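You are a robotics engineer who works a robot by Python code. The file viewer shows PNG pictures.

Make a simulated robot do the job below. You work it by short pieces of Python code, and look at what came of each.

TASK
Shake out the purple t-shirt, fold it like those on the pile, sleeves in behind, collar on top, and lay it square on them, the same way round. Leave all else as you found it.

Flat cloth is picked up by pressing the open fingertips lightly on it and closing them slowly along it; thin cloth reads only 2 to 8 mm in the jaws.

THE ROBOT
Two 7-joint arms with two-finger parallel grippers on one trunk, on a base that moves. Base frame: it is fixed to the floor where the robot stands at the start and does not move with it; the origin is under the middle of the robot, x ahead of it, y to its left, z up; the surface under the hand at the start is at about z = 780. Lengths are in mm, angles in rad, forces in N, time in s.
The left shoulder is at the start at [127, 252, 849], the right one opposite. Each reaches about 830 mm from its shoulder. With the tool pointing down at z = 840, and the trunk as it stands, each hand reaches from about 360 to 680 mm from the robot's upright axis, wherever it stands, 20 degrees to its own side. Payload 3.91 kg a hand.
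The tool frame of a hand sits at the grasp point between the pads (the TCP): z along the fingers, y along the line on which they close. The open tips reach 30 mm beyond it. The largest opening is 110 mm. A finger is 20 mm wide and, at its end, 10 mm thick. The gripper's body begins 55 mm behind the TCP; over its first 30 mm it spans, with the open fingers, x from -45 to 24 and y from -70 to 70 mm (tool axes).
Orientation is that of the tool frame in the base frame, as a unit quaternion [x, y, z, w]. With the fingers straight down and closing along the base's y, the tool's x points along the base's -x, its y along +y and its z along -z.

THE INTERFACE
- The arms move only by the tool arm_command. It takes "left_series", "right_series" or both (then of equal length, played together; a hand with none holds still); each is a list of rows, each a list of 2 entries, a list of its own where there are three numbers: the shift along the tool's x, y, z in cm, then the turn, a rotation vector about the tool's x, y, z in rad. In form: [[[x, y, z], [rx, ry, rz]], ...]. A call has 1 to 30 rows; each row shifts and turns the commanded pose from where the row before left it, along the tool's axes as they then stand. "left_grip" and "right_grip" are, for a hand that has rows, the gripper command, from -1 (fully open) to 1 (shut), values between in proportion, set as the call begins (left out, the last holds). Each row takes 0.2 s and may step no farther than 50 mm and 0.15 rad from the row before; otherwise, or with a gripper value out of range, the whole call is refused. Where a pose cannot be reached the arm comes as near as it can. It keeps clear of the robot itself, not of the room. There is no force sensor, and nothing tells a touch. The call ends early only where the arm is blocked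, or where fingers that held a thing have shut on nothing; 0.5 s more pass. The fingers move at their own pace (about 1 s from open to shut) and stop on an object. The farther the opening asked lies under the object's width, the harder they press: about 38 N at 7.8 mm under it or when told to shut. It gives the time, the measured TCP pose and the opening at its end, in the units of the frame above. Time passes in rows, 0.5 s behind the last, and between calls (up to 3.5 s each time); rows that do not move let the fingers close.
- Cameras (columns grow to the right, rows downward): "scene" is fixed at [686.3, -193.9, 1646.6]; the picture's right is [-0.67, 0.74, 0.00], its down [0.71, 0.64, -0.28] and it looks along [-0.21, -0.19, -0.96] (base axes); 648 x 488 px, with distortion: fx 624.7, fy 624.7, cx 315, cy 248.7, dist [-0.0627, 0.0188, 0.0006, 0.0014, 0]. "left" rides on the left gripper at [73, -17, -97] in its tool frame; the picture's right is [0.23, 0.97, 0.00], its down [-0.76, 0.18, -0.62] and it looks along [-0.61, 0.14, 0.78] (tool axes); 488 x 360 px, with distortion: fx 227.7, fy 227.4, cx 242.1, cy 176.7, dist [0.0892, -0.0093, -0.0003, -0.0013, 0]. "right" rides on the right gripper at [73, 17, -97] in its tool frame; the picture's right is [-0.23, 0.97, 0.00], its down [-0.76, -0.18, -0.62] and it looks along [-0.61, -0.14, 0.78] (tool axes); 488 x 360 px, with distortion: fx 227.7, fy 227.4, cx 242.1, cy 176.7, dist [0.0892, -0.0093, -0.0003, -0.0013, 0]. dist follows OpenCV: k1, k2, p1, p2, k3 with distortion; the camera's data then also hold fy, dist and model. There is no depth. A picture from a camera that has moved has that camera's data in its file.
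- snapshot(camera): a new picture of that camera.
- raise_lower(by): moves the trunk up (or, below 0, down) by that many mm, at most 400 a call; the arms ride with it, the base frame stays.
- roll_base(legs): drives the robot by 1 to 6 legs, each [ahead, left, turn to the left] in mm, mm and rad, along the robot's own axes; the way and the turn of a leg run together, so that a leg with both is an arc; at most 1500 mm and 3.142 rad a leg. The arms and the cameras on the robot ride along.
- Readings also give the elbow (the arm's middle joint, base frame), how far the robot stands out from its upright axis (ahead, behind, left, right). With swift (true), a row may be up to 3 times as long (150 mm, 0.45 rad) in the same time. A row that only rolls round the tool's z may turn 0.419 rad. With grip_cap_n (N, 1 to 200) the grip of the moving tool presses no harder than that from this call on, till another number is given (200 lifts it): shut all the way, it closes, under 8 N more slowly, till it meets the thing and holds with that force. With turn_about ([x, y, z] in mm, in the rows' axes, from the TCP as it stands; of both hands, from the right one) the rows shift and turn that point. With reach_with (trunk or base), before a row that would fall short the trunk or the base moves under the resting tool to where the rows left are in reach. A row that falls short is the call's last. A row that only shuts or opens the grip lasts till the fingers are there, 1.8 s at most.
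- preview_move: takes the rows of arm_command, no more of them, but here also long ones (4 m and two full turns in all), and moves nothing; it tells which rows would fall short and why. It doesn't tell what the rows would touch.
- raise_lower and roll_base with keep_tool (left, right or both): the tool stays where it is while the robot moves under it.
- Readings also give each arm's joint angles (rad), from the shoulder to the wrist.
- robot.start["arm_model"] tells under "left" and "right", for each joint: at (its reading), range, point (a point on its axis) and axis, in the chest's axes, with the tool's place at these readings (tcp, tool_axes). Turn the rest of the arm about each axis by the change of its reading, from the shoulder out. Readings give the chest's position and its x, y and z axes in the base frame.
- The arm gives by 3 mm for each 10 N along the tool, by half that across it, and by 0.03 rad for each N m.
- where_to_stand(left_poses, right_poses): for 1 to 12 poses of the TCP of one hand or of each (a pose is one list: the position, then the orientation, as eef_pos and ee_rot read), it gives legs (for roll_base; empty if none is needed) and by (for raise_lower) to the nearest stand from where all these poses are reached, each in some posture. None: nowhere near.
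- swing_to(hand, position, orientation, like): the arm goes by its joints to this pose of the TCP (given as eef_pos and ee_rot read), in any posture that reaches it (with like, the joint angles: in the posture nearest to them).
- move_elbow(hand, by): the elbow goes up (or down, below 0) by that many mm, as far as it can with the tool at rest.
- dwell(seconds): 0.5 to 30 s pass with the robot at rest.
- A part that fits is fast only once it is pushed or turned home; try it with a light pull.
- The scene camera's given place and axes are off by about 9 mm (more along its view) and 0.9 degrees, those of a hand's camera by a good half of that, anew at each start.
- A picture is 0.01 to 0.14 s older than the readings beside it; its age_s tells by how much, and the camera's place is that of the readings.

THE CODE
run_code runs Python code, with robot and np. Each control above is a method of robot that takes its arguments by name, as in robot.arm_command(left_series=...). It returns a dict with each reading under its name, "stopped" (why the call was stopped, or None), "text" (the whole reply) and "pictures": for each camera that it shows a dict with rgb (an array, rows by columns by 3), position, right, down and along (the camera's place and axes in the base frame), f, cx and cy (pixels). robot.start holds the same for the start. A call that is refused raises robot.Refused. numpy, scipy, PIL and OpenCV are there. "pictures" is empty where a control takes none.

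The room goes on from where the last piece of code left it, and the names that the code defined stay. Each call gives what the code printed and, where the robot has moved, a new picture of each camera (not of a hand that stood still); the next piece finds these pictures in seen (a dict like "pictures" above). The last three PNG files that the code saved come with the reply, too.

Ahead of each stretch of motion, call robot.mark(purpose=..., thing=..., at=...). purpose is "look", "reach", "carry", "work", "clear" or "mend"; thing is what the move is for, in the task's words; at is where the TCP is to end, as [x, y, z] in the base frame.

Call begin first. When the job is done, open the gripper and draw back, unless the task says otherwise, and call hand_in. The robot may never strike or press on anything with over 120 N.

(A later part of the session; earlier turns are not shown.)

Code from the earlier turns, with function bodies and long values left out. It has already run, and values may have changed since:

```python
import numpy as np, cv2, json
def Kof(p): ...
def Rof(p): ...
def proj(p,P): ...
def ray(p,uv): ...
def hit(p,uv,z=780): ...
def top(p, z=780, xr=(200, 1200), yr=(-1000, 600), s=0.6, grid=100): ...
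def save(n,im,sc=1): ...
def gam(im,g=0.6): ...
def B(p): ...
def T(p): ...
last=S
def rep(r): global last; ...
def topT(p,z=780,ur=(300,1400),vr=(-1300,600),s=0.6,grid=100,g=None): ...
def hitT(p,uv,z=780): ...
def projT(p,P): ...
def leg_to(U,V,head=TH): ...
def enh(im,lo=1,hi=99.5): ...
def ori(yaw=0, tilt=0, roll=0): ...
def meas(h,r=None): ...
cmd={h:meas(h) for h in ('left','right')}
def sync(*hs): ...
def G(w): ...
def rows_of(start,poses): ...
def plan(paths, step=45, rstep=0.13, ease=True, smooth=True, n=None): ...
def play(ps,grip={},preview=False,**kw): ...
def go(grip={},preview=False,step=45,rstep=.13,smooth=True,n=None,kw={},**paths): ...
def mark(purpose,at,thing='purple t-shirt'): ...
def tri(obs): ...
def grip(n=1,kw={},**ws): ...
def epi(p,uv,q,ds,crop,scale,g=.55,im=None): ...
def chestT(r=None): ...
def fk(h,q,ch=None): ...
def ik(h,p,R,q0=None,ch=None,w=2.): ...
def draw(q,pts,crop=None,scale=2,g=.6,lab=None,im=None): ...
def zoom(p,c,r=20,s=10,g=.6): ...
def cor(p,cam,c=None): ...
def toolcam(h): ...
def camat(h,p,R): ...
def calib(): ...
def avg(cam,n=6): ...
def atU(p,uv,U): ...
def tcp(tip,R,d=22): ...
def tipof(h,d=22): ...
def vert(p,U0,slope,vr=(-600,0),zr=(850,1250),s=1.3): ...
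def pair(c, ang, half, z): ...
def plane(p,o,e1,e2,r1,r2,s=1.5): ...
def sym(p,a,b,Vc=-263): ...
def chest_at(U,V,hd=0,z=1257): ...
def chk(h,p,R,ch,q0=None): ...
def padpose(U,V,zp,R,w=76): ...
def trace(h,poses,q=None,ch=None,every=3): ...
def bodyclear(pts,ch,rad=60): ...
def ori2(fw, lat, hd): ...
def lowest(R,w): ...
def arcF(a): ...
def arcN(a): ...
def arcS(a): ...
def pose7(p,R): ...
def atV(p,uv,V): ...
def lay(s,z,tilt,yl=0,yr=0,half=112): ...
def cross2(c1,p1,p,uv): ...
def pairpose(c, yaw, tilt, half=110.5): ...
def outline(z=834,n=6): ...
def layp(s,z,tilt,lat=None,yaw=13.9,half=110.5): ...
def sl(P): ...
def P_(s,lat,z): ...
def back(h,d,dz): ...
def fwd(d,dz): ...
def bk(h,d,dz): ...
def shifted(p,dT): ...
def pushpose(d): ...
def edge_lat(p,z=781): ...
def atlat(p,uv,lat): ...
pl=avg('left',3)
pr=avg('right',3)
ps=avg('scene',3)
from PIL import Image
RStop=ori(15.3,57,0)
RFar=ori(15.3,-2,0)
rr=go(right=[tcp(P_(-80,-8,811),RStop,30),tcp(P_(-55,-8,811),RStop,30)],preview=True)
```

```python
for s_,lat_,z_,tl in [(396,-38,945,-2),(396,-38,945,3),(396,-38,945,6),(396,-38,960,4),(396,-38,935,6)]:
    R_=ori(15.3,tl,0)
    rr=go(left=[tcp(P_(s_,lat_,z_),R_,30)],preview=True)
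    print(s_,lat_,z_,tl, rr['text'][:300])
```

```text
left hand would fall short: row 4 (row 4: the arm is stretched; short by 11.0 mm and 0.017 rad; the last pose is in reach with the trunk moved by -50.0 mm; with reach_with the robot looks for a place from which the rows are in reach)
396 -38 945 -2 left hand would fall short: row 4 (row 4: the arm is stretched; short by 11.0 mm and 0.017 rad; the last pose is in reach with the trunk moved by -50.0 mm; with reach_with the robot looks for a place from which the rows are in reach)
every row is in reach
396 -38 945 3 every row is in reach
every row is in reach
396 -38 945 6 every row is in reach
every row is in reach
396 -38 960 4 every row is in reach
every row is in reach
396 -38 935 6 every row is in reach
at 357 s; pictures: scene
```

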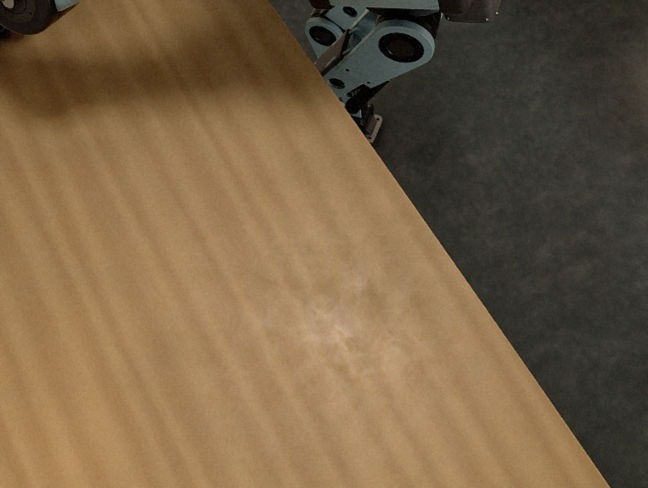

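```python
R5=ori(15.3,5,0)
mark('mend',P_(398,-38,816),'two lower shirts of the pile')
r=go(left=[tcp(P_(398,-38,950),R5,30)],right=[tcp(P_(-84,-8,812),RStop,30)])
rep(r)
print(sl(tipof('left',30)), sl(tipof('right',30)))
if r['stopped'] is None:
    r=robot.raise_lower(by=-110,keep_tool='right'); rep(r); sync()
    print(r['text'][:1200])
    print(sl(tipof('left',30)), sl(tipof('right',30)))
pl=avg('left',3); pr=avg('right',3)
Image.fromarray(np.clip(pl['rgb'],0,255).astype(np.uint8)).resize((976,720),Image.LANCZOS).save('l.png')
Image.fromarray(np.clip(pr['rgb'],0,255).astype(np.uint8)).resize((976,720),Image.LANCZOS).save('r.png')
```

```text
t 357.9 stopped: None
left T [ 965.7 -925.1  980.3] w 90.2 q [1.751, 0.225, -0.583, 0.325, 0.536, -1.63, 1.093] elbowT [ 731. -713. 1164.]
right T [  472.1 -1029.5   828.6] w 79.7 q [0.531, 0.504, -0.534, 1.869, 1.101, -0.899, -0.684] elbowT [  26. -977.  906.]
base [67.2, -667.7, -1.165] T [ 254. -621.    0.] out [740.0, 280.0, 400.0, 470.0] chest [75.2, -696.4, 1202.6] [0.3717, -0.8621, -0.3445] travel [-453.0, 61.0]
left meas-cmd [-0.7  0.2  0.4] ang 0.003
right meas-cmd [0.3 0.  0.3] ang 0.004
t 357.9 stopped: None
left T [ 965.7 -925.1  980.3] w 90.2 q [1.751, 0.225, -0.583, 0.325, 0.536, -1.63, 1.093] elbowT [ 731. -713. 1164.]
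right T [  472.1 -1029.5   828.6] w 79.7 q [0.531, 0.504, -0.534, 1.869, 1.101, -0.899, -0.684] elbowT [  26. -977.  906.]
base [67.2, -667.7, -1.165] T [ 254. -621.    0.] out [740.0, 280.0, 400.0, 470.0] chest [75.2, -696.4, 1202.6] [0.3717, -0.8621, -0.3445] travel [-453.0, 61.0]
(398, -38, 950) (-84, -8, 812)
t 360.2 stopped: None
left T [ 966.3 -926.   870.5] w 90.2 q [1.702, 0.241, -0.211, 0.796, 0.23, -1.894, 1.093] elbowT [ 748. -712.  977.]
right T [  472.7 -1029.7   828.8] w 79.7 q [0.773, 0.538, -0.433, 2.199, 1.038, -1.145, -0.377] elbowT [   44. -1018.   802.]
base [67.2, -667.8, -1.165] T [ 254. -621.    0.] out [740.0, 310.0, 400.0, 480.0] chest [87.3, -723.8, 1090.6] [0.3389, -0.7861, -0.5169] travel [-343.0, 171.0]
t: 360.2
left_eef_pos: [663.5, -1162.3, 870.5]
left_ee_rot: [0.01, 0.999, -0.002, 0.043]
left_width: 90.2
left_joint angles: [1.702, 0.241, -0.211, 0.796, 0.23, -1.894, 1.093]
left_elbow: [515.0, -894.9, 977.1]
right_eef_pos: [160.8, -1121.6, 828.8]
right_ee_rot: [0.009, 0.878, -0.007, 0.479]
right_width: 79.7
right_joint angles: [0.773, 0.538, -0.433, 2.199, 1.038, -1.145, -0.377]
right_elbow: [-246.9, -988.1, 802.1]
trunk travel left (down, up): [-343.0, 171.0]
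robot x, y, heading: [67.2, -667.8, -1.165]
stands out: [740.0, 310.0, 400.0, 480.0]
chest position: [87.3, -723.8, 1090.6]
chest axes: [[0.3389, -0.7861, -0.5169], [0.9183, 0.3959, 0.0001], [0.2046, -0.4747, 0.856]]
(398, -39, 841) (-83, -9, 813)
at 360 s; pictures: scene, right, left, l.png, r.png
```

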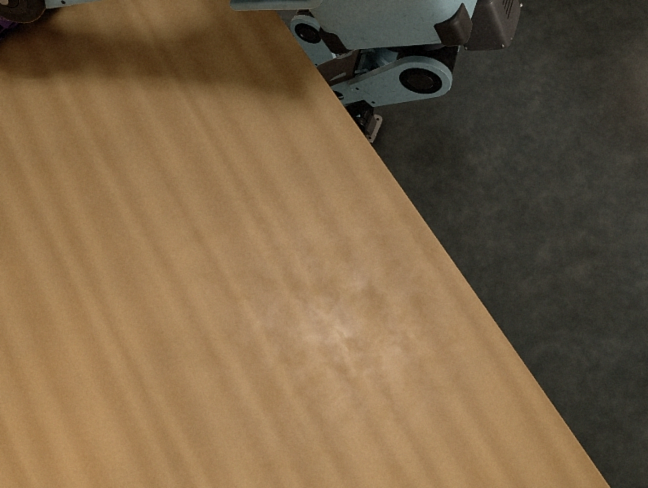

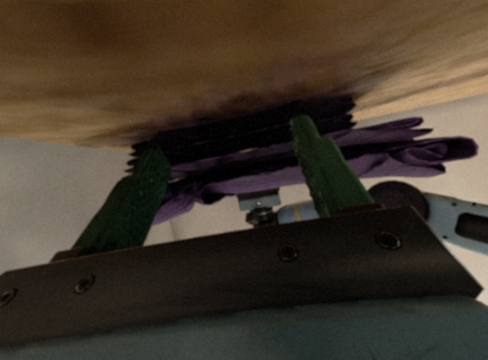

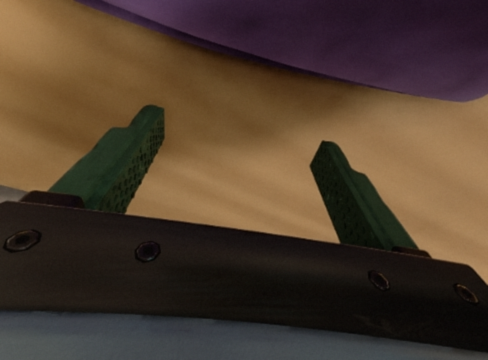

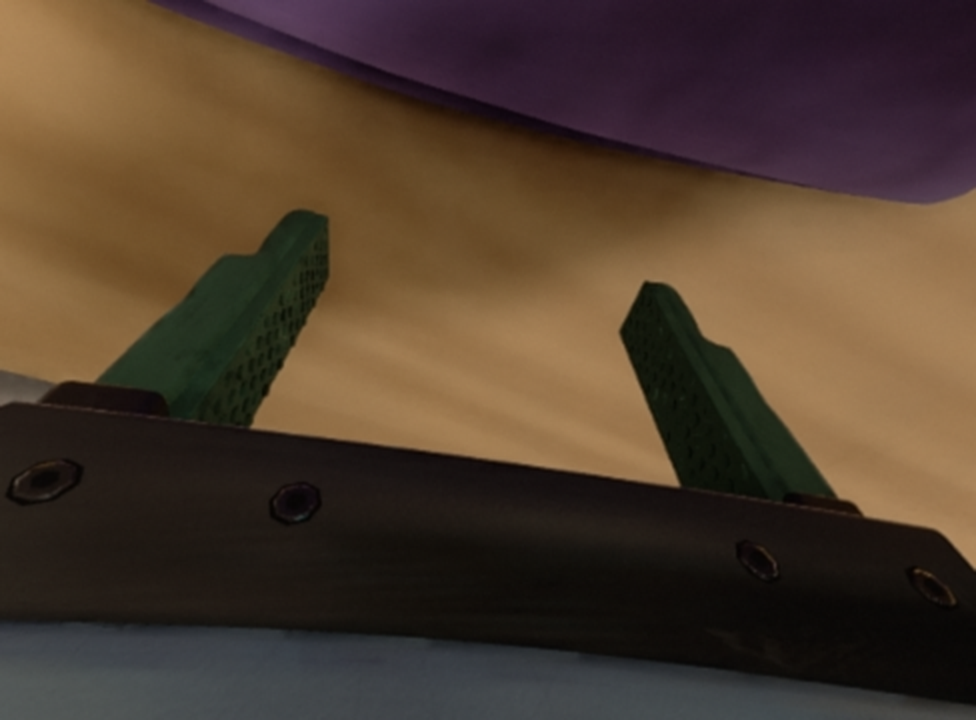

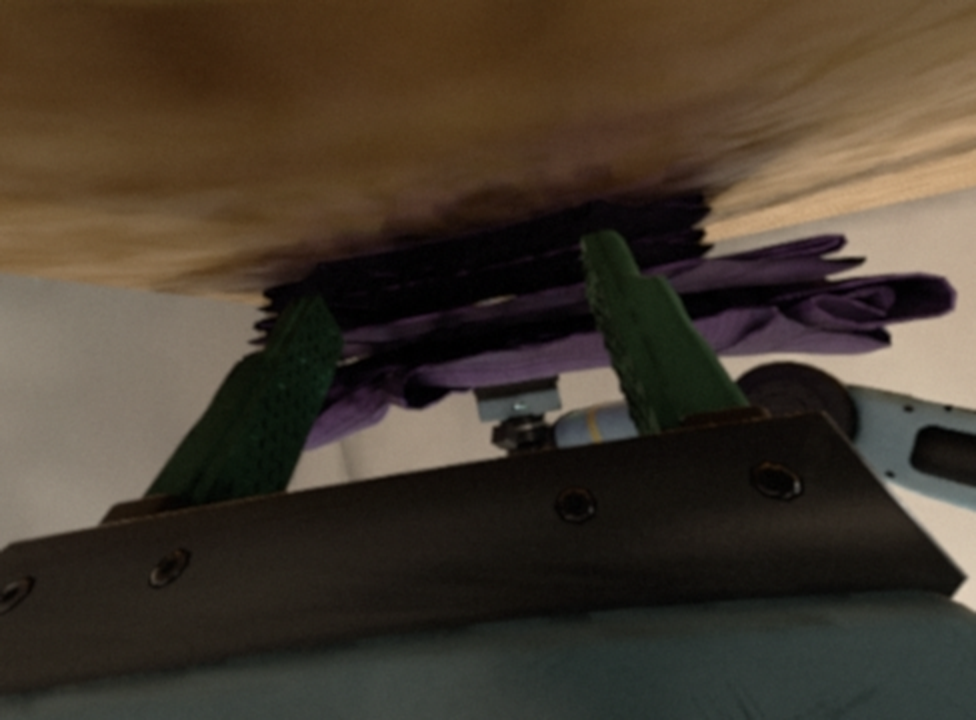

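```python
for uv in [(76,0),(130,21),(190,43),(250,61),(310,75),(370,88),(430,98),(465,101),(486,95)]:
    print(uv, np.round(sl(hitT(pl,uv,790))), np.round(sl(hitT(pl,uv,808))))
RFar=ori(15.3,-2,0)
pathL=[tcp(P_(394,-40,788),RFar,30)]
rr=go(left=pathL,right=[tcp(P_(-57,-8,812),RStop,30)],preview=True); print(rr['text'][:500])
pathL=[tcp(P_(394,-40,787),RFar,30),tcp(P_(380,-39,787),RFar,30),tcp(P_(322,-28,787),RFar,30)]
rr=go(left=pathL,step=15,preview=True); print(rr['text'][:500])
for s_ in (394,360,322):
    p_,R_=tcp(P_(s_,-35,787),RFar,30)
    try: print(s_, ik('left',p_,R_))
    except Exception as e: print(e)
```

```text
(76, 0) [ 364 -144  790] [ 359 -135  808]
(130, 21) [ 366 -116  790] [ 361 -110  808]
(190, 43) [368 -81 790] [363 -78 808]
(250, 61) [370 -41 790] [364 -42 808]
(310, 75) [369   2 790] [364  -4 808]
(370, 88) [369  48 790] [364  37 808]
(430, 98) [368  93 790] [363  77 808]
(465, 101) [365 118 790] [360 100 808]
(486, 95) [359 127 790] [355 108 808]
every row is in reach
every row is in reach
every row is in reach
every row is in reach
394 (array([ 1.69297944,  0.23648111, -0.16323551,  0.62742231,  0.28113629,
       -1.78737833,  1.05023545]), np.float64(0.012430799515273575), np.float64(2.1655383592819833e-05))
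360 (array([ 1.58976732,  0.20928254, -0.1556349 ,  0.84194983,  0.28394335,
       -1.89043289,  1.12653731]), np.float64(0.004310460667481766), np.float64(9.400427740298618e-06))
322 (array([ 1.51076023,  0.1684503 , -0.15654619,  1.00776346,  0.27743157,
       -1.969969  ,  1.20003745]), np.float64(0.011298869907015468), np.float64(2.0510768073656267e-05))
at 360 s; pictures: scene
```

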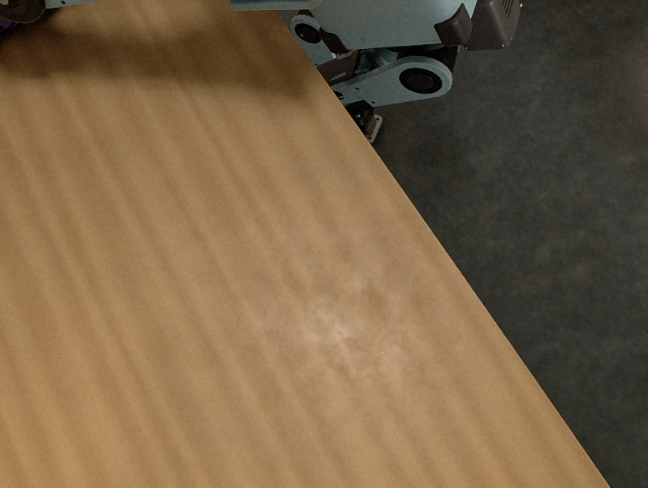

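```python
mark('mend',P_(350,-34,817),'two lower shirts of the pile')
r=go(left=[tcp(P_(396,-40,787),RFar,30)],right=[tcp(P_(-58,-8,812),RStop,30)],step=14)
print(r['stopped'], sl(tipof('left',30)), sl(tipof('right',30)))
p1l=r['pictures'].get('left'); p1r=r['pictures'].get('right')
if r['stopped'] is None:
    r=go(left=[tcp(P_(350,-34,787),RFar,30)],right=[tcp(P_(-55,-8,812),RStop,30)],step=10)
    rep(r); print(sl(tipof('left',30)), sl(tipof('right',30)))
pl=avg('left',3); pr=avg('right',3)
Image.fromarray(np.clip(pl['rgb'],0,255).astype(np.uint8)).resize((976,720),Image.LANCZOS).save('l.png')
Image.fromarray(np.clip(255*(pr['rgb']/255.)**0.6,0,255).astype(np.uint8)).resize((976,720),Image.LANCZOS).rotate(180).save('r.png')
```

```text
t 361.6 stopped: None
left T [ 968.9 -926.4  816.5] w 90.2 q [1.74, 0.227, -0.166, 0.532, 0.272, -1.744, 1.033] elbowT [ 748. -717.  989.]
right T [  496.2 -1022.2   827.3] w 79.7 q [0.824, 0.476, -0.487, 2.157, 0.984, -1.162, -0.349] elbowT [   69. -1017.   797.]
base [67.2, -667.7, -1.165] T [ 254. -621.    0.] out [750.0, 310.0, 410.0, 460.0] chest [87.3, -723.8, 1090.6] [0.3389, -0.7861, -0.5169] travel [-343.0, 171.0]
left meas-cmd [ 0.4  0.4 -0.5] ang 0.002
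right meas-cmd [-0.7  0.5 -1. ] ang 0.003
None (396, -40, 787) (-58, -8, 812)
t 363.1 stopped: None
left T [ 923.  -932.2  816.5] w 90.2 q [1.562, 0.199, -0.15, 0.899, 0.279, -1.92, 1.141] elbowT [ 730. -707.  934.]
right T [  499.2 -1021.9   828. ] w 79.7 q [0.829, 0.469, -0.492, 2.154, 0.981, -1.164, -0.346] elbowT [   72. -1018.   797.]
base [67.2, -667.7, -1.165] T [ 254. -621.    0.] out [730.0, 310.0, 380.0, 460.0] chest [87.6, -723.8, 1090.6] [0.3388, -0.7861, -0.517] travel [-343.0, 171.0]
left meas-cmd [ 0.4  0.9 -0.5] ang 0.004
right meas-cmd [-0.6 -0.  -0.3] ang 0.005
t 363.1 stopped: None
left T [ 923.  -932.2  816.5] w 90.2 q [1.562, 0.199, -0.15, 0.899, 0.279, -1.92, 1.141] elbowT [ 730. -707.  934.]
right T [  499.2 -1021.9   828. ] w 79.7 q [0.829, 0.469, -0.492, 2.154, 0.981, -1.164, -0.346] elbowT [   72. -1018.   797.]
base [67.2, -667.7, -1.165] T [ 254. -621.    0.] out [730.0, 310.0, 380.0, 460.0] chest [87.6, -723.8, 1090.6] [0.3388, -0.7861, -0.517] travel [-343.0, 171.0]
(350, -34, 787) (-55, -8, 812)
at 363 s; pictures: scene, right, left, l.png, r.png
```

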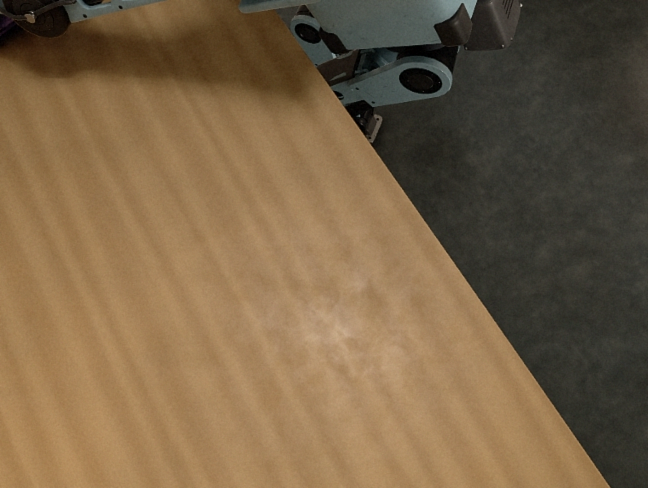

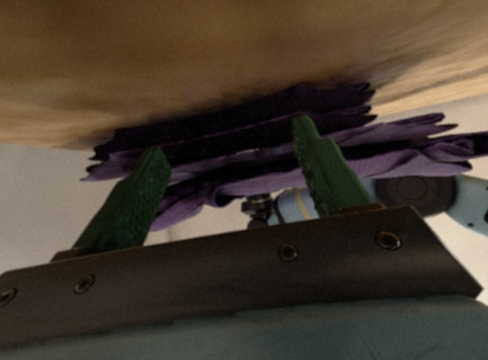

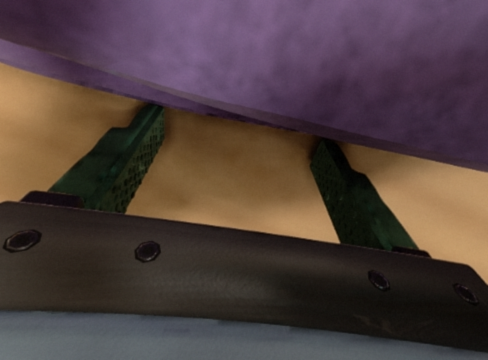

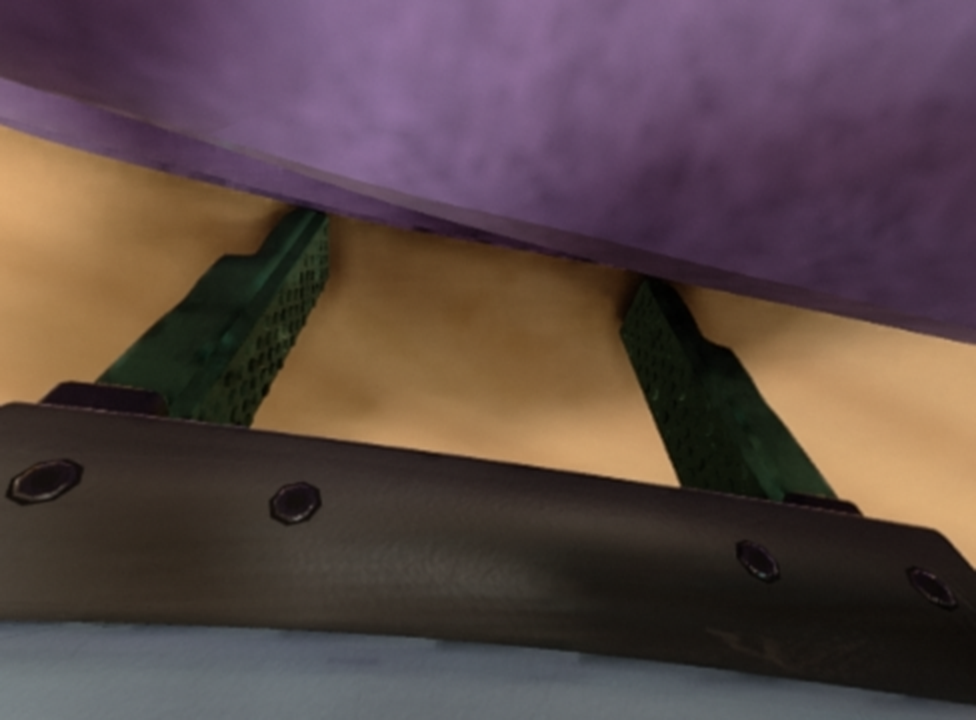

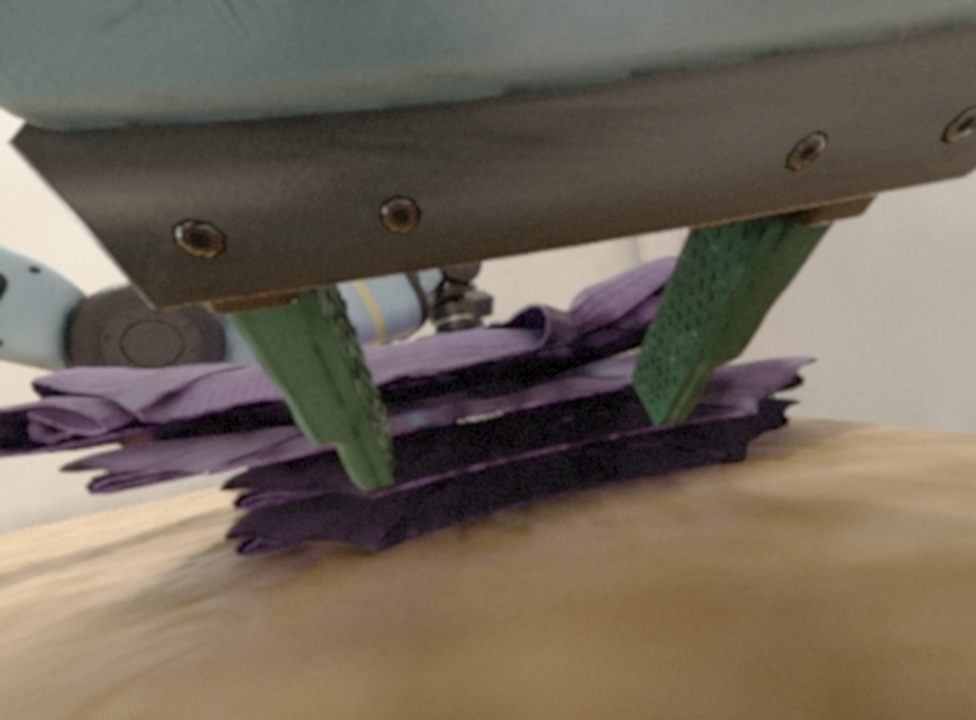

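```python
def slf(P):
    o=P_(0,0,0); a=P_(1,0,0)-o; l=P_(0,1,0)-o
    d=np.asarray(P,float)-o
    return np.array([d@a,d@l,P[2]])
def rayP(p,uv):
    A=slf(atU(p,uv,600)); Bq=slf(atU(p,uv,900))
    c=slf(T(np.array(p['position'],float)))
    d=Bq-A; d/=np.linalg.norm(d)
    return c,d
def pair(p,uvL,uvR,W=273,yaw=0):
    c,dL=rayP(p,uvL); c,dR=rayP(p,uvR)
    e=np.array([-np.sin(np.radians(yaw)),np.cos(np.radians(yaw))])*W
    t=np.linalg.solve(np.c_[dL[:2],-dR[:2]],e)
    return np.round(c+t[0]*dL),np.round(c+t[1]*dR)
im=np.clip(255*(pr['rgb']/255.)**0.5,0,255).astype(np.uint8)
Image.fromarray(im[70:200,340:488]).resize((148*7,130*7),Image.BICUBIC).save('a.png')
Image.fromarray(im[110:240,60:208]).resize((148*7,130*7),Image.BICUBIC).save('b.png')
print('cam',np.round(rayP(pr,(240,180))[0]))
for nm,a,b in [('top',(457,126),(80,180)),('second',(377,116.5),(89.5,159)),('bottom',(375,93.5),(94,149))]:
    for y in (0,3): print(nm,y,pair(pr,a,b,yaw=y))
```

```text
cam [-201.   20.  821.]
top 0 (array([-28., 137., 828.]), array([ -28., -136.,  813.]))
top 3 (array([-36., 131., 828.]), array([ -22., -141.,  812.]))
second 0 (array([ 16., 113., 809.]), array([  16., -160.,  792.]))
second 3 (array([  7., 108., 810.]), array([  21., -164.,  791.]))
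bottom 0 (array([ 22., 116., 789.]), array([  22., -157.,  782.]))
bottom 3 (array([ 12., 112., 790.]), array([  27., -161.,  781.]))
at 363 s; pictures: a.png, b.png
```

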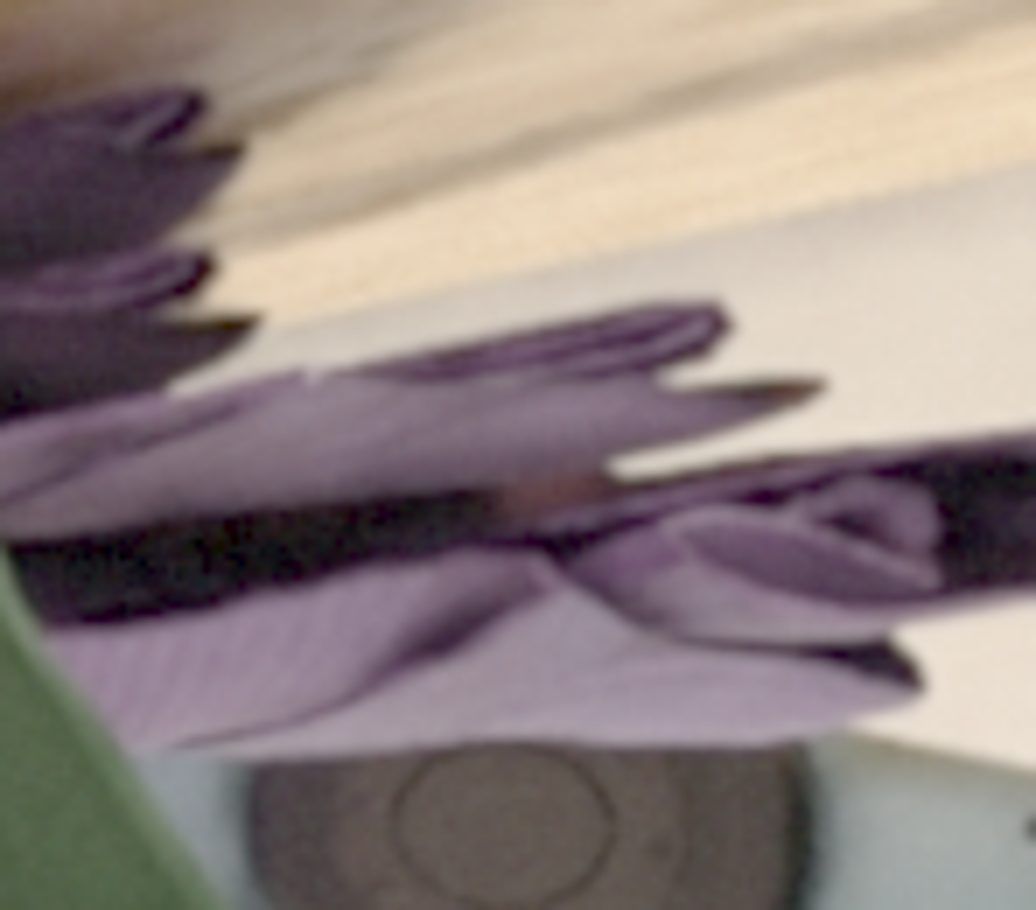

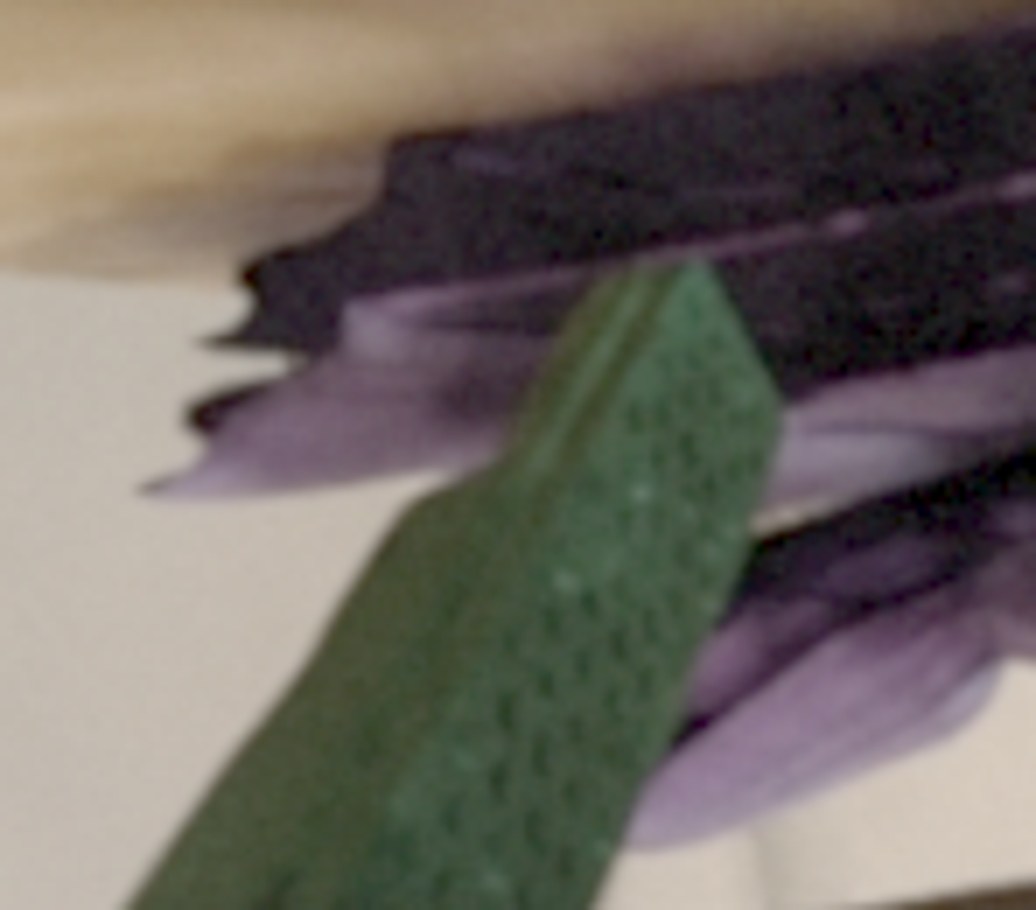

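```python
for nm,a,b in [('second',(377,115.5),(80,179.7)),('bottom',(375,91),(88.1,159))]:
    for y in (-3,0,3): print(nm,y,pair(pr,a,b,yaw=y))
c,d=rayP(pr,(458,125))
for s_ in (-30,-20,-10,0): print('top L at s',s_, np.round(c+d*(s_-c[0])/d[0]))
im=np.clip(255*(pr['rgb']/255.)**0.45,0,255).astype(np.uint8)
Image.fromarray(im[60:250,60:488]).resize((428*3,190*3),Image.BICUBIC).rotate(180).save('a.png')
im=np.clip(255*(avg('scene',4)['rgb']/255.)**0.5,0,255).astype(np.uint8)
Image.fromarray(im[0:70,0:100]).resize((1000,700),Image.BICUBIC).save('b.png')
```

```text
second -3 (array([ 14., 112., 808.]), array([  -0., -161.,  811.]))
second 0 (array([  5., 108., 809.]), array([   5., -165.,  811.]))
second 3 (array([ -5., 103., 809.]), array([   9., -169.,  810.]))
bottom -3 (array([ 24., 117., 787.]), array([   9., -156.,  792.]))
bottom 0 (array([ 15., 113., 788.]), array([  15., -160.,  792.]))
bottom 3 (array([  5., 109., 790.]), array([  19., -164.,  791.]))
top L at s -30 [-30. 136. 828.]
top L at s -20 [-20. 143. 828.]
top L at s -10 [-10. 150. 829.]
top L at s 0 [  0. 157. 829.]
at 363 s; pictures: a.png, b.png
```

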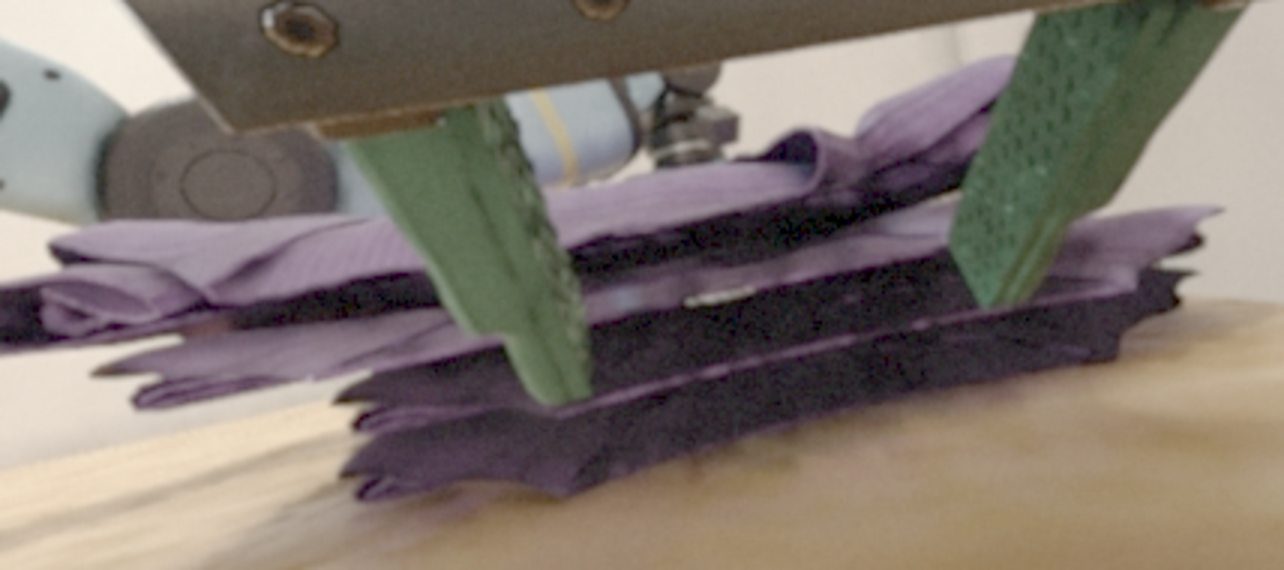

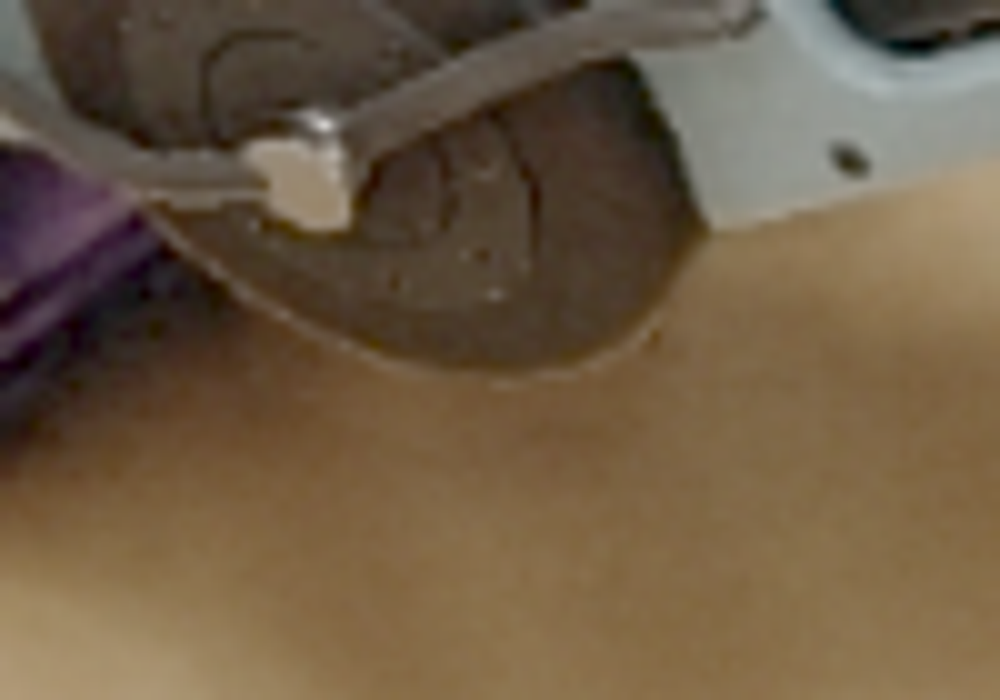

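```python
mark('mend',P_(325,-25,817),'two lower shirts of the pile')
pl0,pr0=pl,pr
r=go(left=[tcp(P_(325,-25,787),RFar,30)],step=9)
print(sl(tipof('left',30)), sl(tipof('right',30)))
pl=avg('left',3); pr=avg('right',3)
Image.fromarray(np.clip(255*(pl['rgb']/255.)**0.8,0,255).astype(np.uint8)).resize((976,720),Image.LANCZOS).save('l.png')
im=np.clip(255*(pr['rgb']/255.)**0.45,0,255).astype(np.uint8)
Image.fromarray(im[60:250,0:488]).resize((488*3,190*3),Image.BICUBIC).rotate(180).save('a.png')
```

```text
t 364.3 stopped: None
left T [ 897.6 -929.6  816.2] w 90.2 q [1.48, 0.185, -0.141, 1.063, 0.278, -1.995, 1.192] elbowT [ 719. -701.  910.]
right T [  498.1 -1022.2   828.1] w 79.7 q [0.833, 0.473, -0.49, 2.152, 0.99, -1.168, -0.349] elbowT [   71. -1019.   797.]
base [67.2, -667.8, -1.165] T [ 254. -621.    0.] out [710.0, 310.0, 370.0, 460.0] chest [87.4, -723.8, 1090.6] [0.3388, -0.7861, -0.5169] travel [-343.0, 171.0]
left meas-cmd [ 1.5  1.5 -0.8] ang 0.003
(325, -25, 787) (-55, -8, 812)
at 365 s; pictures: scene, left, l.png, a.png
```

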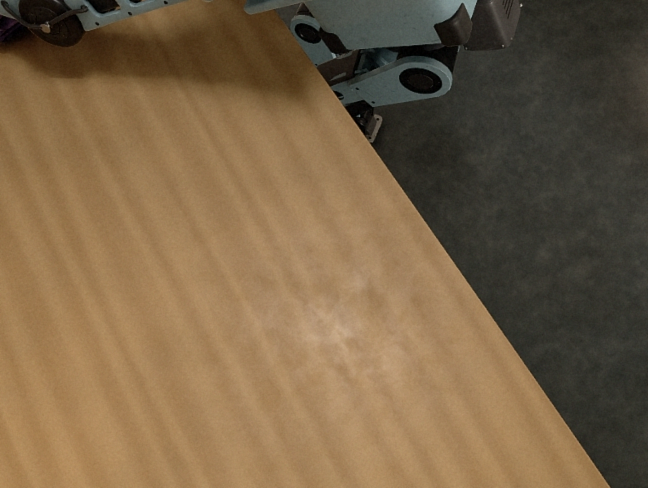

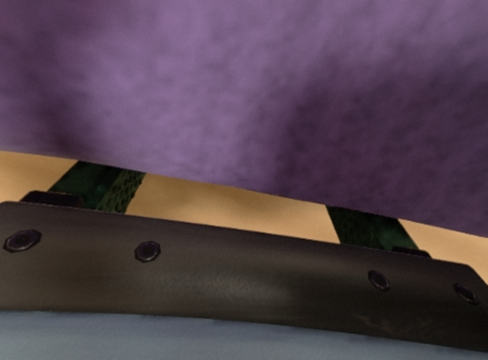

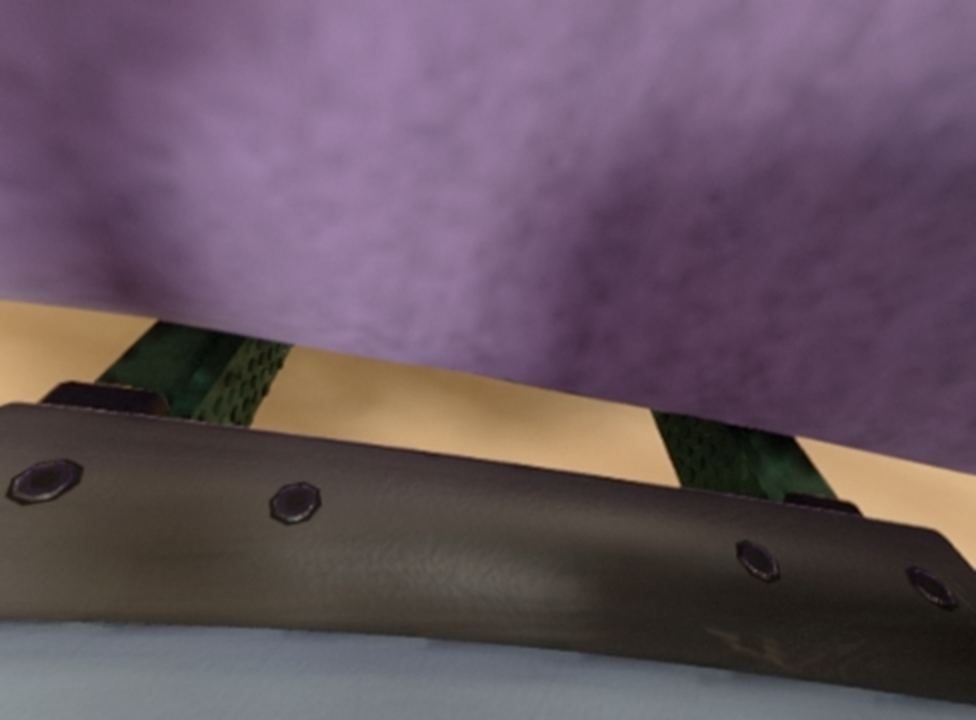

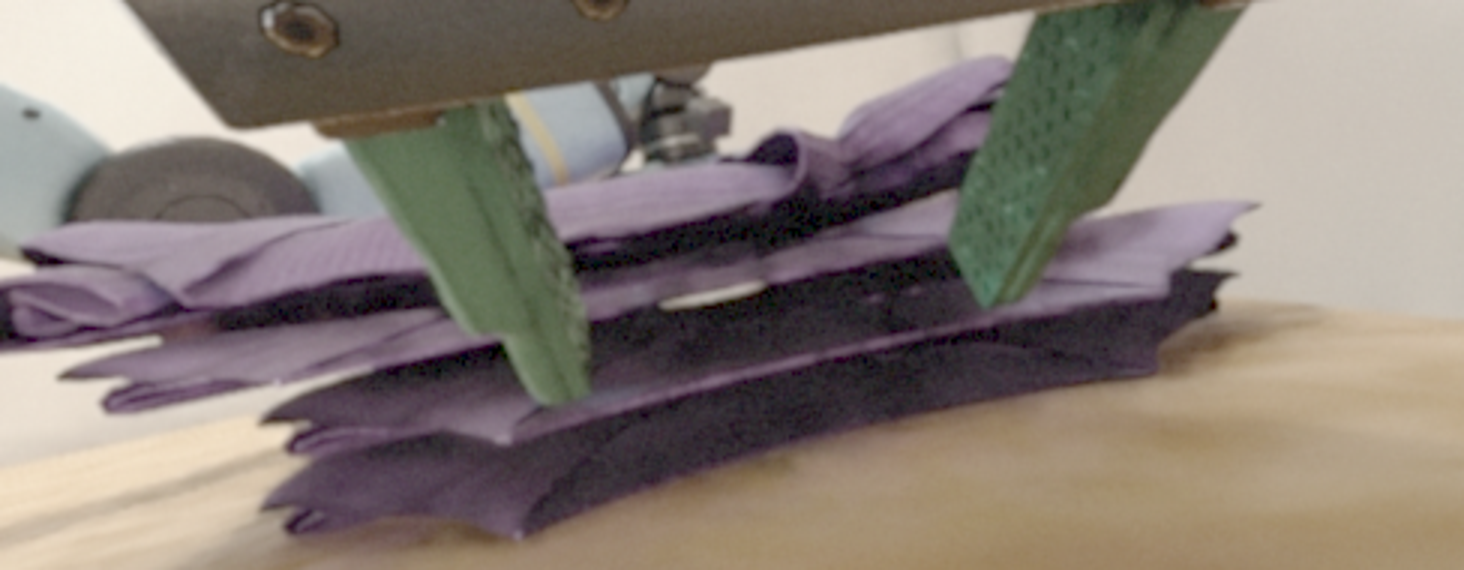

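```python
for nm,a,b in [('second',(401.3,109.7),(67.3,181.3)),('bottom',(401,80.3),(74,159))]:
    for W in (273,290):
        for y in (-3,0,3): print(nm,W,y,pair(pr,a,b,W=W,yaw=y))
c,d=rayP(pr,(469,124.3))
for s_ in (-40,-30,-20,-10,0): print('top L at s',s_, np.round(c+d*(s_-c[0])/d[0]))
# neck points
print('bottom neck', [np.round(slf(hitT(pr,uv,z)),0) for uv in [(488-520/3,250-538/3),(488-1158/3,250-372/3)] for z in (775,780,785)])
# silhouette of my shirt in the left pictures: now and one step before
for nm,p,uvs in [('now',pl,[(0,150),(120,169),(244,188),(360,210),(487,236)]),('before',pl0,[(0,39),(120,72),(244,108),(360,141),(487,171)])]:
    for z in (850,860): print(nm,z,[tuple(np.round(slf(hitT(p,uv,z))[:2]).astype(int)) for uv in uvs])
```

```text
second 273 -3 (array([ -7., 120., 809.]), array([ -22., -153.,  811.]))
second 273 0 (array([-16., 115., 809.]), array([ -16., -158.,  811.]))
second 273 3 (array([-26., 110., 810.]), array([ -12., -163.,  810.]))
second 290 -3 (array([  5., 126., 808.]), array([ -10., -164.,  810.]))
second 290 0 (array([ -5., 121., 809.]), array([  -5., -169.,  810.]))
second 290 3 (array([-15., 116., 809.]), array([   0., -174.,  810.]))
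bottom 273 -3 (array([ -1., 125., 787.]), array([ -15., -148.,  793.]))
bottom 273 0 (array([-10., 120., 788.]), array([ -10., -153.,  792.]))
bottom 273 3 (array([-19., 116., 790.]), array([  -5., -157.,  791.]))
bottom 290 -3 (array([ 11., 132., 785.]), array([  -4., -158.,  791.]))
bottom 290 0 (array([  2., 127., 786.]), array([   2., -163.,  790.]))
bottom 290 3 (array([ -8., 122., 788.]), array([   7., -168.,  789.]))
top L at s -40 [-40. 136. 828.]
top L at s -30 [-30. 143. 829.]
top L at s -20 [-20. 150. 829.]
top L at s -10 [-10. 157. 829.]
top L at s 0 [  0. 164. 830.]
bottom neck [array([-42.,  56., 775.]), array([-59.,  52., 780.]), array([-76.,  48., 785.]), array([ -31., -104.,  775.]), array([-49., -91., 780.]), array([-68., -78., 785.])]
now 850 [(np.int64(315), np.int64(-100)), (np.int64(314), np.int64(-68)), (np.int64(314), np.int64(-27)), (np.int64(315), np.int64(18)), (np.int64(317), np.int64(72))]
now 860 [(np.int64(306), np.int64(-90)), (np.int64(306), np.int64(-64)), (np.int64(306), np.int64(-29)), (np.int64(307), np.int64(9)), (np.int64(309), np.int64(54))]
before 850 [(np.int64(307), np.int64(-99)), (np.int64(308), np.int64(-75)), (np.int64(310), np.int64(-43)), (np.int64(313), np.int64(-6)), (np.int64(315), np.int64(38))]
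before 860 [(np.int64(304), np.int64(-91)), (np.int64(305), np.int64(-71)), (np.int64(306), np.int64(-44)), (np.int64(309), np.int64(-13)), (np.int64(311), np.int64(25))]
at 365 s; pictures: none, as the robot has not moved
```

```python
mark('mend',tcp(P_(-42,-8,812.5),RStop,30)[0],'top shirt of the pile')
pl1,pr1=pl,pr
r=go(right=[tcp(P_(-42,-8,812.5),RStop,30)],step=7)
print(sl(tipof('left',30)), sl(tipof('right',30)))
pl=avg('left',3); pr=avg('right',3)
Image.fromarray(np.clip(255*(pl['rgb']/255.)**0.8,0,255).astype(np.uint8)).resize((976,720),Image.LANCZOS).save('l.png')
im=np.clip(255*(pr['rgb']/255.)**0.45,0,255).astype(np.uint8)
Image.fromarray(im[60:250,0:488]).resize((488*3,190*3),Image.BICUBIC).rotate(180).save('a.png')
```

```text
t 365.6 stopped: None
left T [ 899.1 -928.3  816.3] w 90.2 q [1.482, 0.188, -0.141, 1.059, 0.281, -1.995, 1.176] elbowT [ 720. -700.  910.]
right T [  507.3 -1020.7   828.4] w 79.7 q [0.857, 0.45, -0.511, 2.133, 0.97, -1.18, -0.34] elbowT [   82. -1020.   797.]
base [67.2, -667.7, -1.165] T [ 254. -621.    0.] out [710.0, 310.0, 370.0, 460.0] chest [87.2, -723.8, 1090.6] [0.3389, -0.7861, -0.5169] travel [-343.0, 171.0]
right meas-cmd [-5.1 -2.2 -0.4] ang 0.013
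(325, -25, 787) (-42, -8, 812)
at 366 s; pictures: scene, right, l.png, a.png
```

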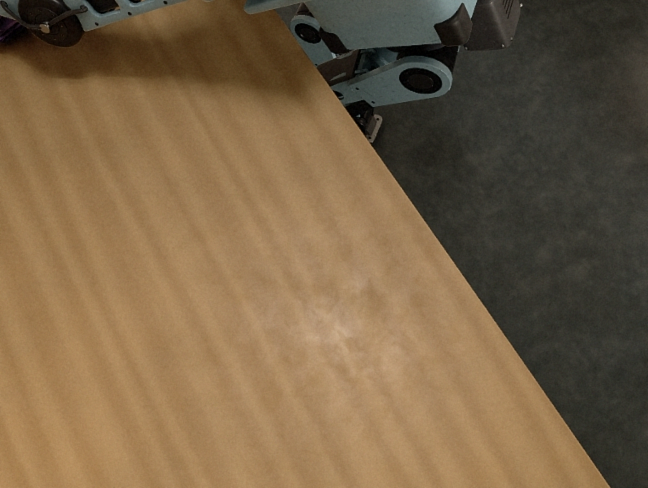

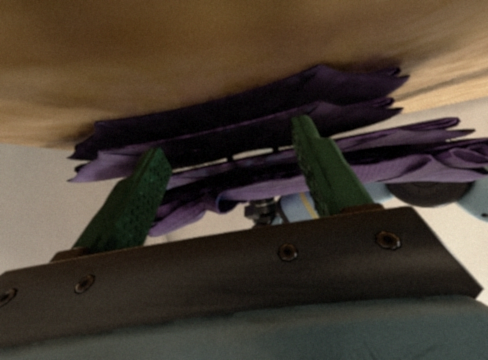

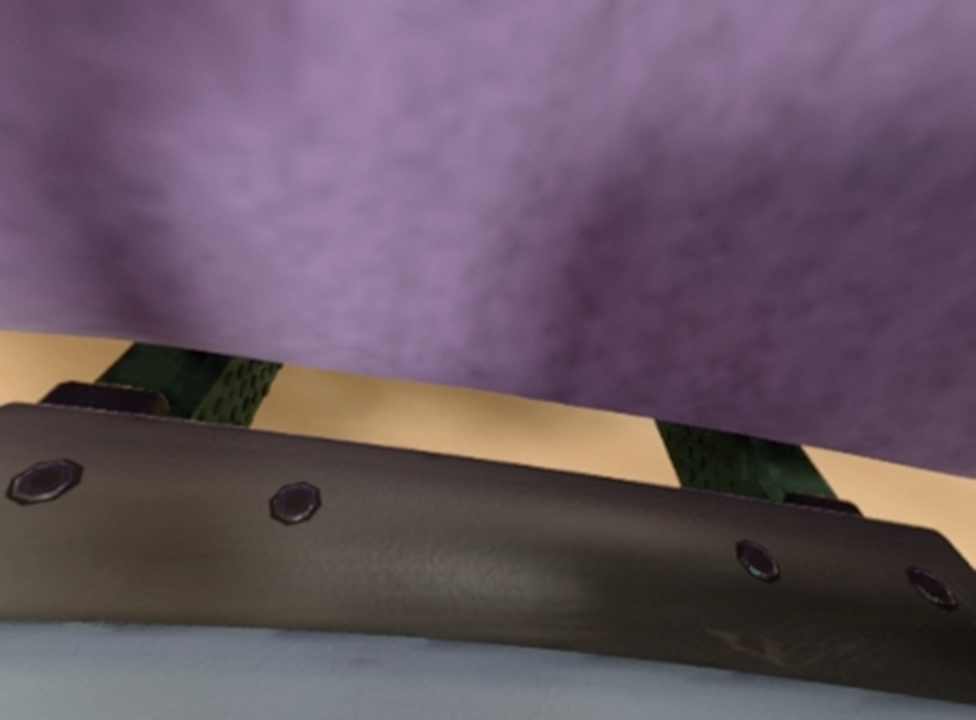

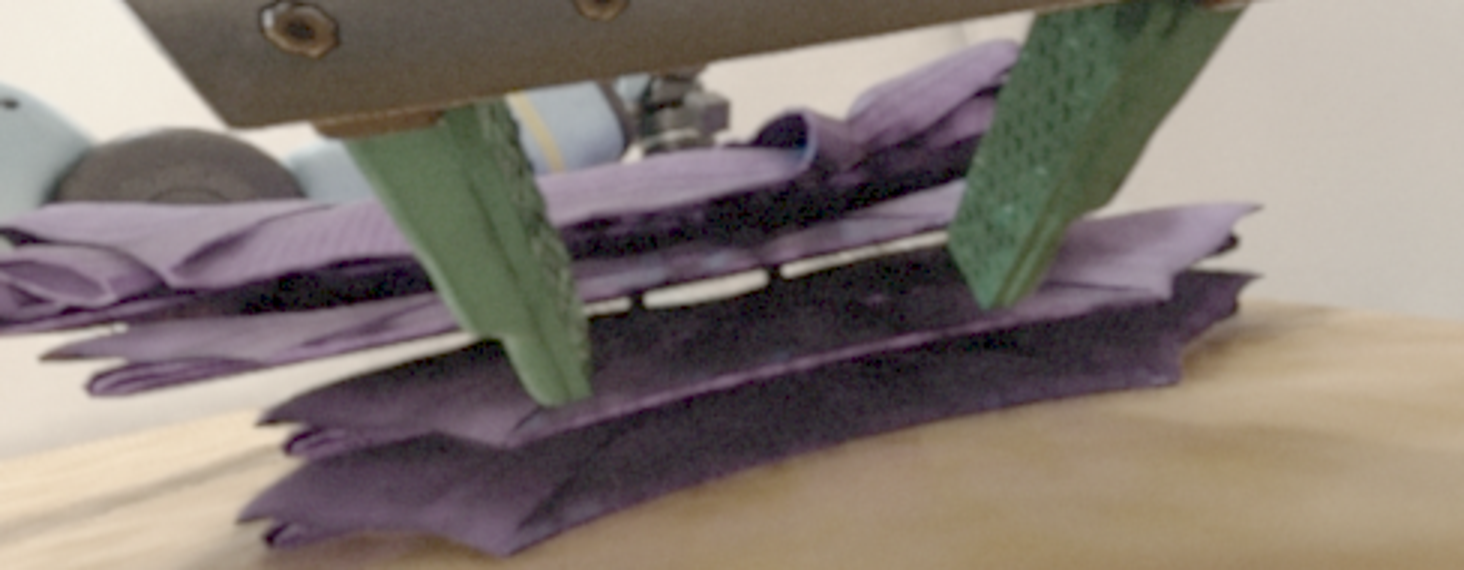

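```python
mark('mend',tcp(P_(-100,0,812),RStop,30)[0],'top shirt of the pile')
rr=go(right=[tcp(P_(-52,-8,806),RStop,30),tcp(P_(-70,-6,806),RStop,30),tcp(P_(-105,0,814),RStop,30)],
     left=[tcp(P_(327,-25,787),RFar,30),tcp(P_(336,-25,789),RFar,30),tcp(P_(346,-22,812),RFar,30)],step=14,preview=True)
print(rr['text'])
if 'fall short' not in rr['text']:
    r=go(right=[tcp(P_(-52,-8,806),RStop,30),tcp(P_(-70,-6,806),RStop,30),tcp(P_(-105,0,814),RStop,30)],
     left=[tcp(P_(327,-25,787),RFar,30),tcp(P_(336,-25,789),RFar,30),tcp(P_(346,-22,812),RFar,30)],step=14)
pl=avg('left',3); pr=avg('right',4)
im=np.clip(255*(pr['rgb']/255.)**0.45,0,255).astype(np.uint8)
Image.fromarray(im[60:250,0:488]).resize((488*3,190*3),Image.BICUBIC).rotate(180).save('a.png')
```

```text
every row is in reach
every row is in reach
t 367.5 stopped: None
left T [ 915.3 -922.5  840.8] w 90.2 q [1.55, 0.244, -0.197, 1.019, 0.367, -2.011, 1.197] elbowT [ 737. -695.  930.]
right T [  449.8 -1027.3   829.6] w 79.7 q [0.719, 0.59, -0.391, 2.257, 1.075, -1.143, -0.377] elbowT [   21. -1015.   806.]
base [67.3, -667.7, -1.165] T [ 254. -621.    0.] out [710.0, 310.0, 390.0, 500.0] chest [87.3, -723.8, 1089.9] [0.3387, -0.7856, -0.5179] travel [-343.0, 171.0]
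right meas-cmd [ 0.3  0.1 -0.7] ang 0.005
left meas-cmd [-0.2  0.1 -1.2] ang 0.004
at 367 s; pictures: scene, right, left, a.png
```

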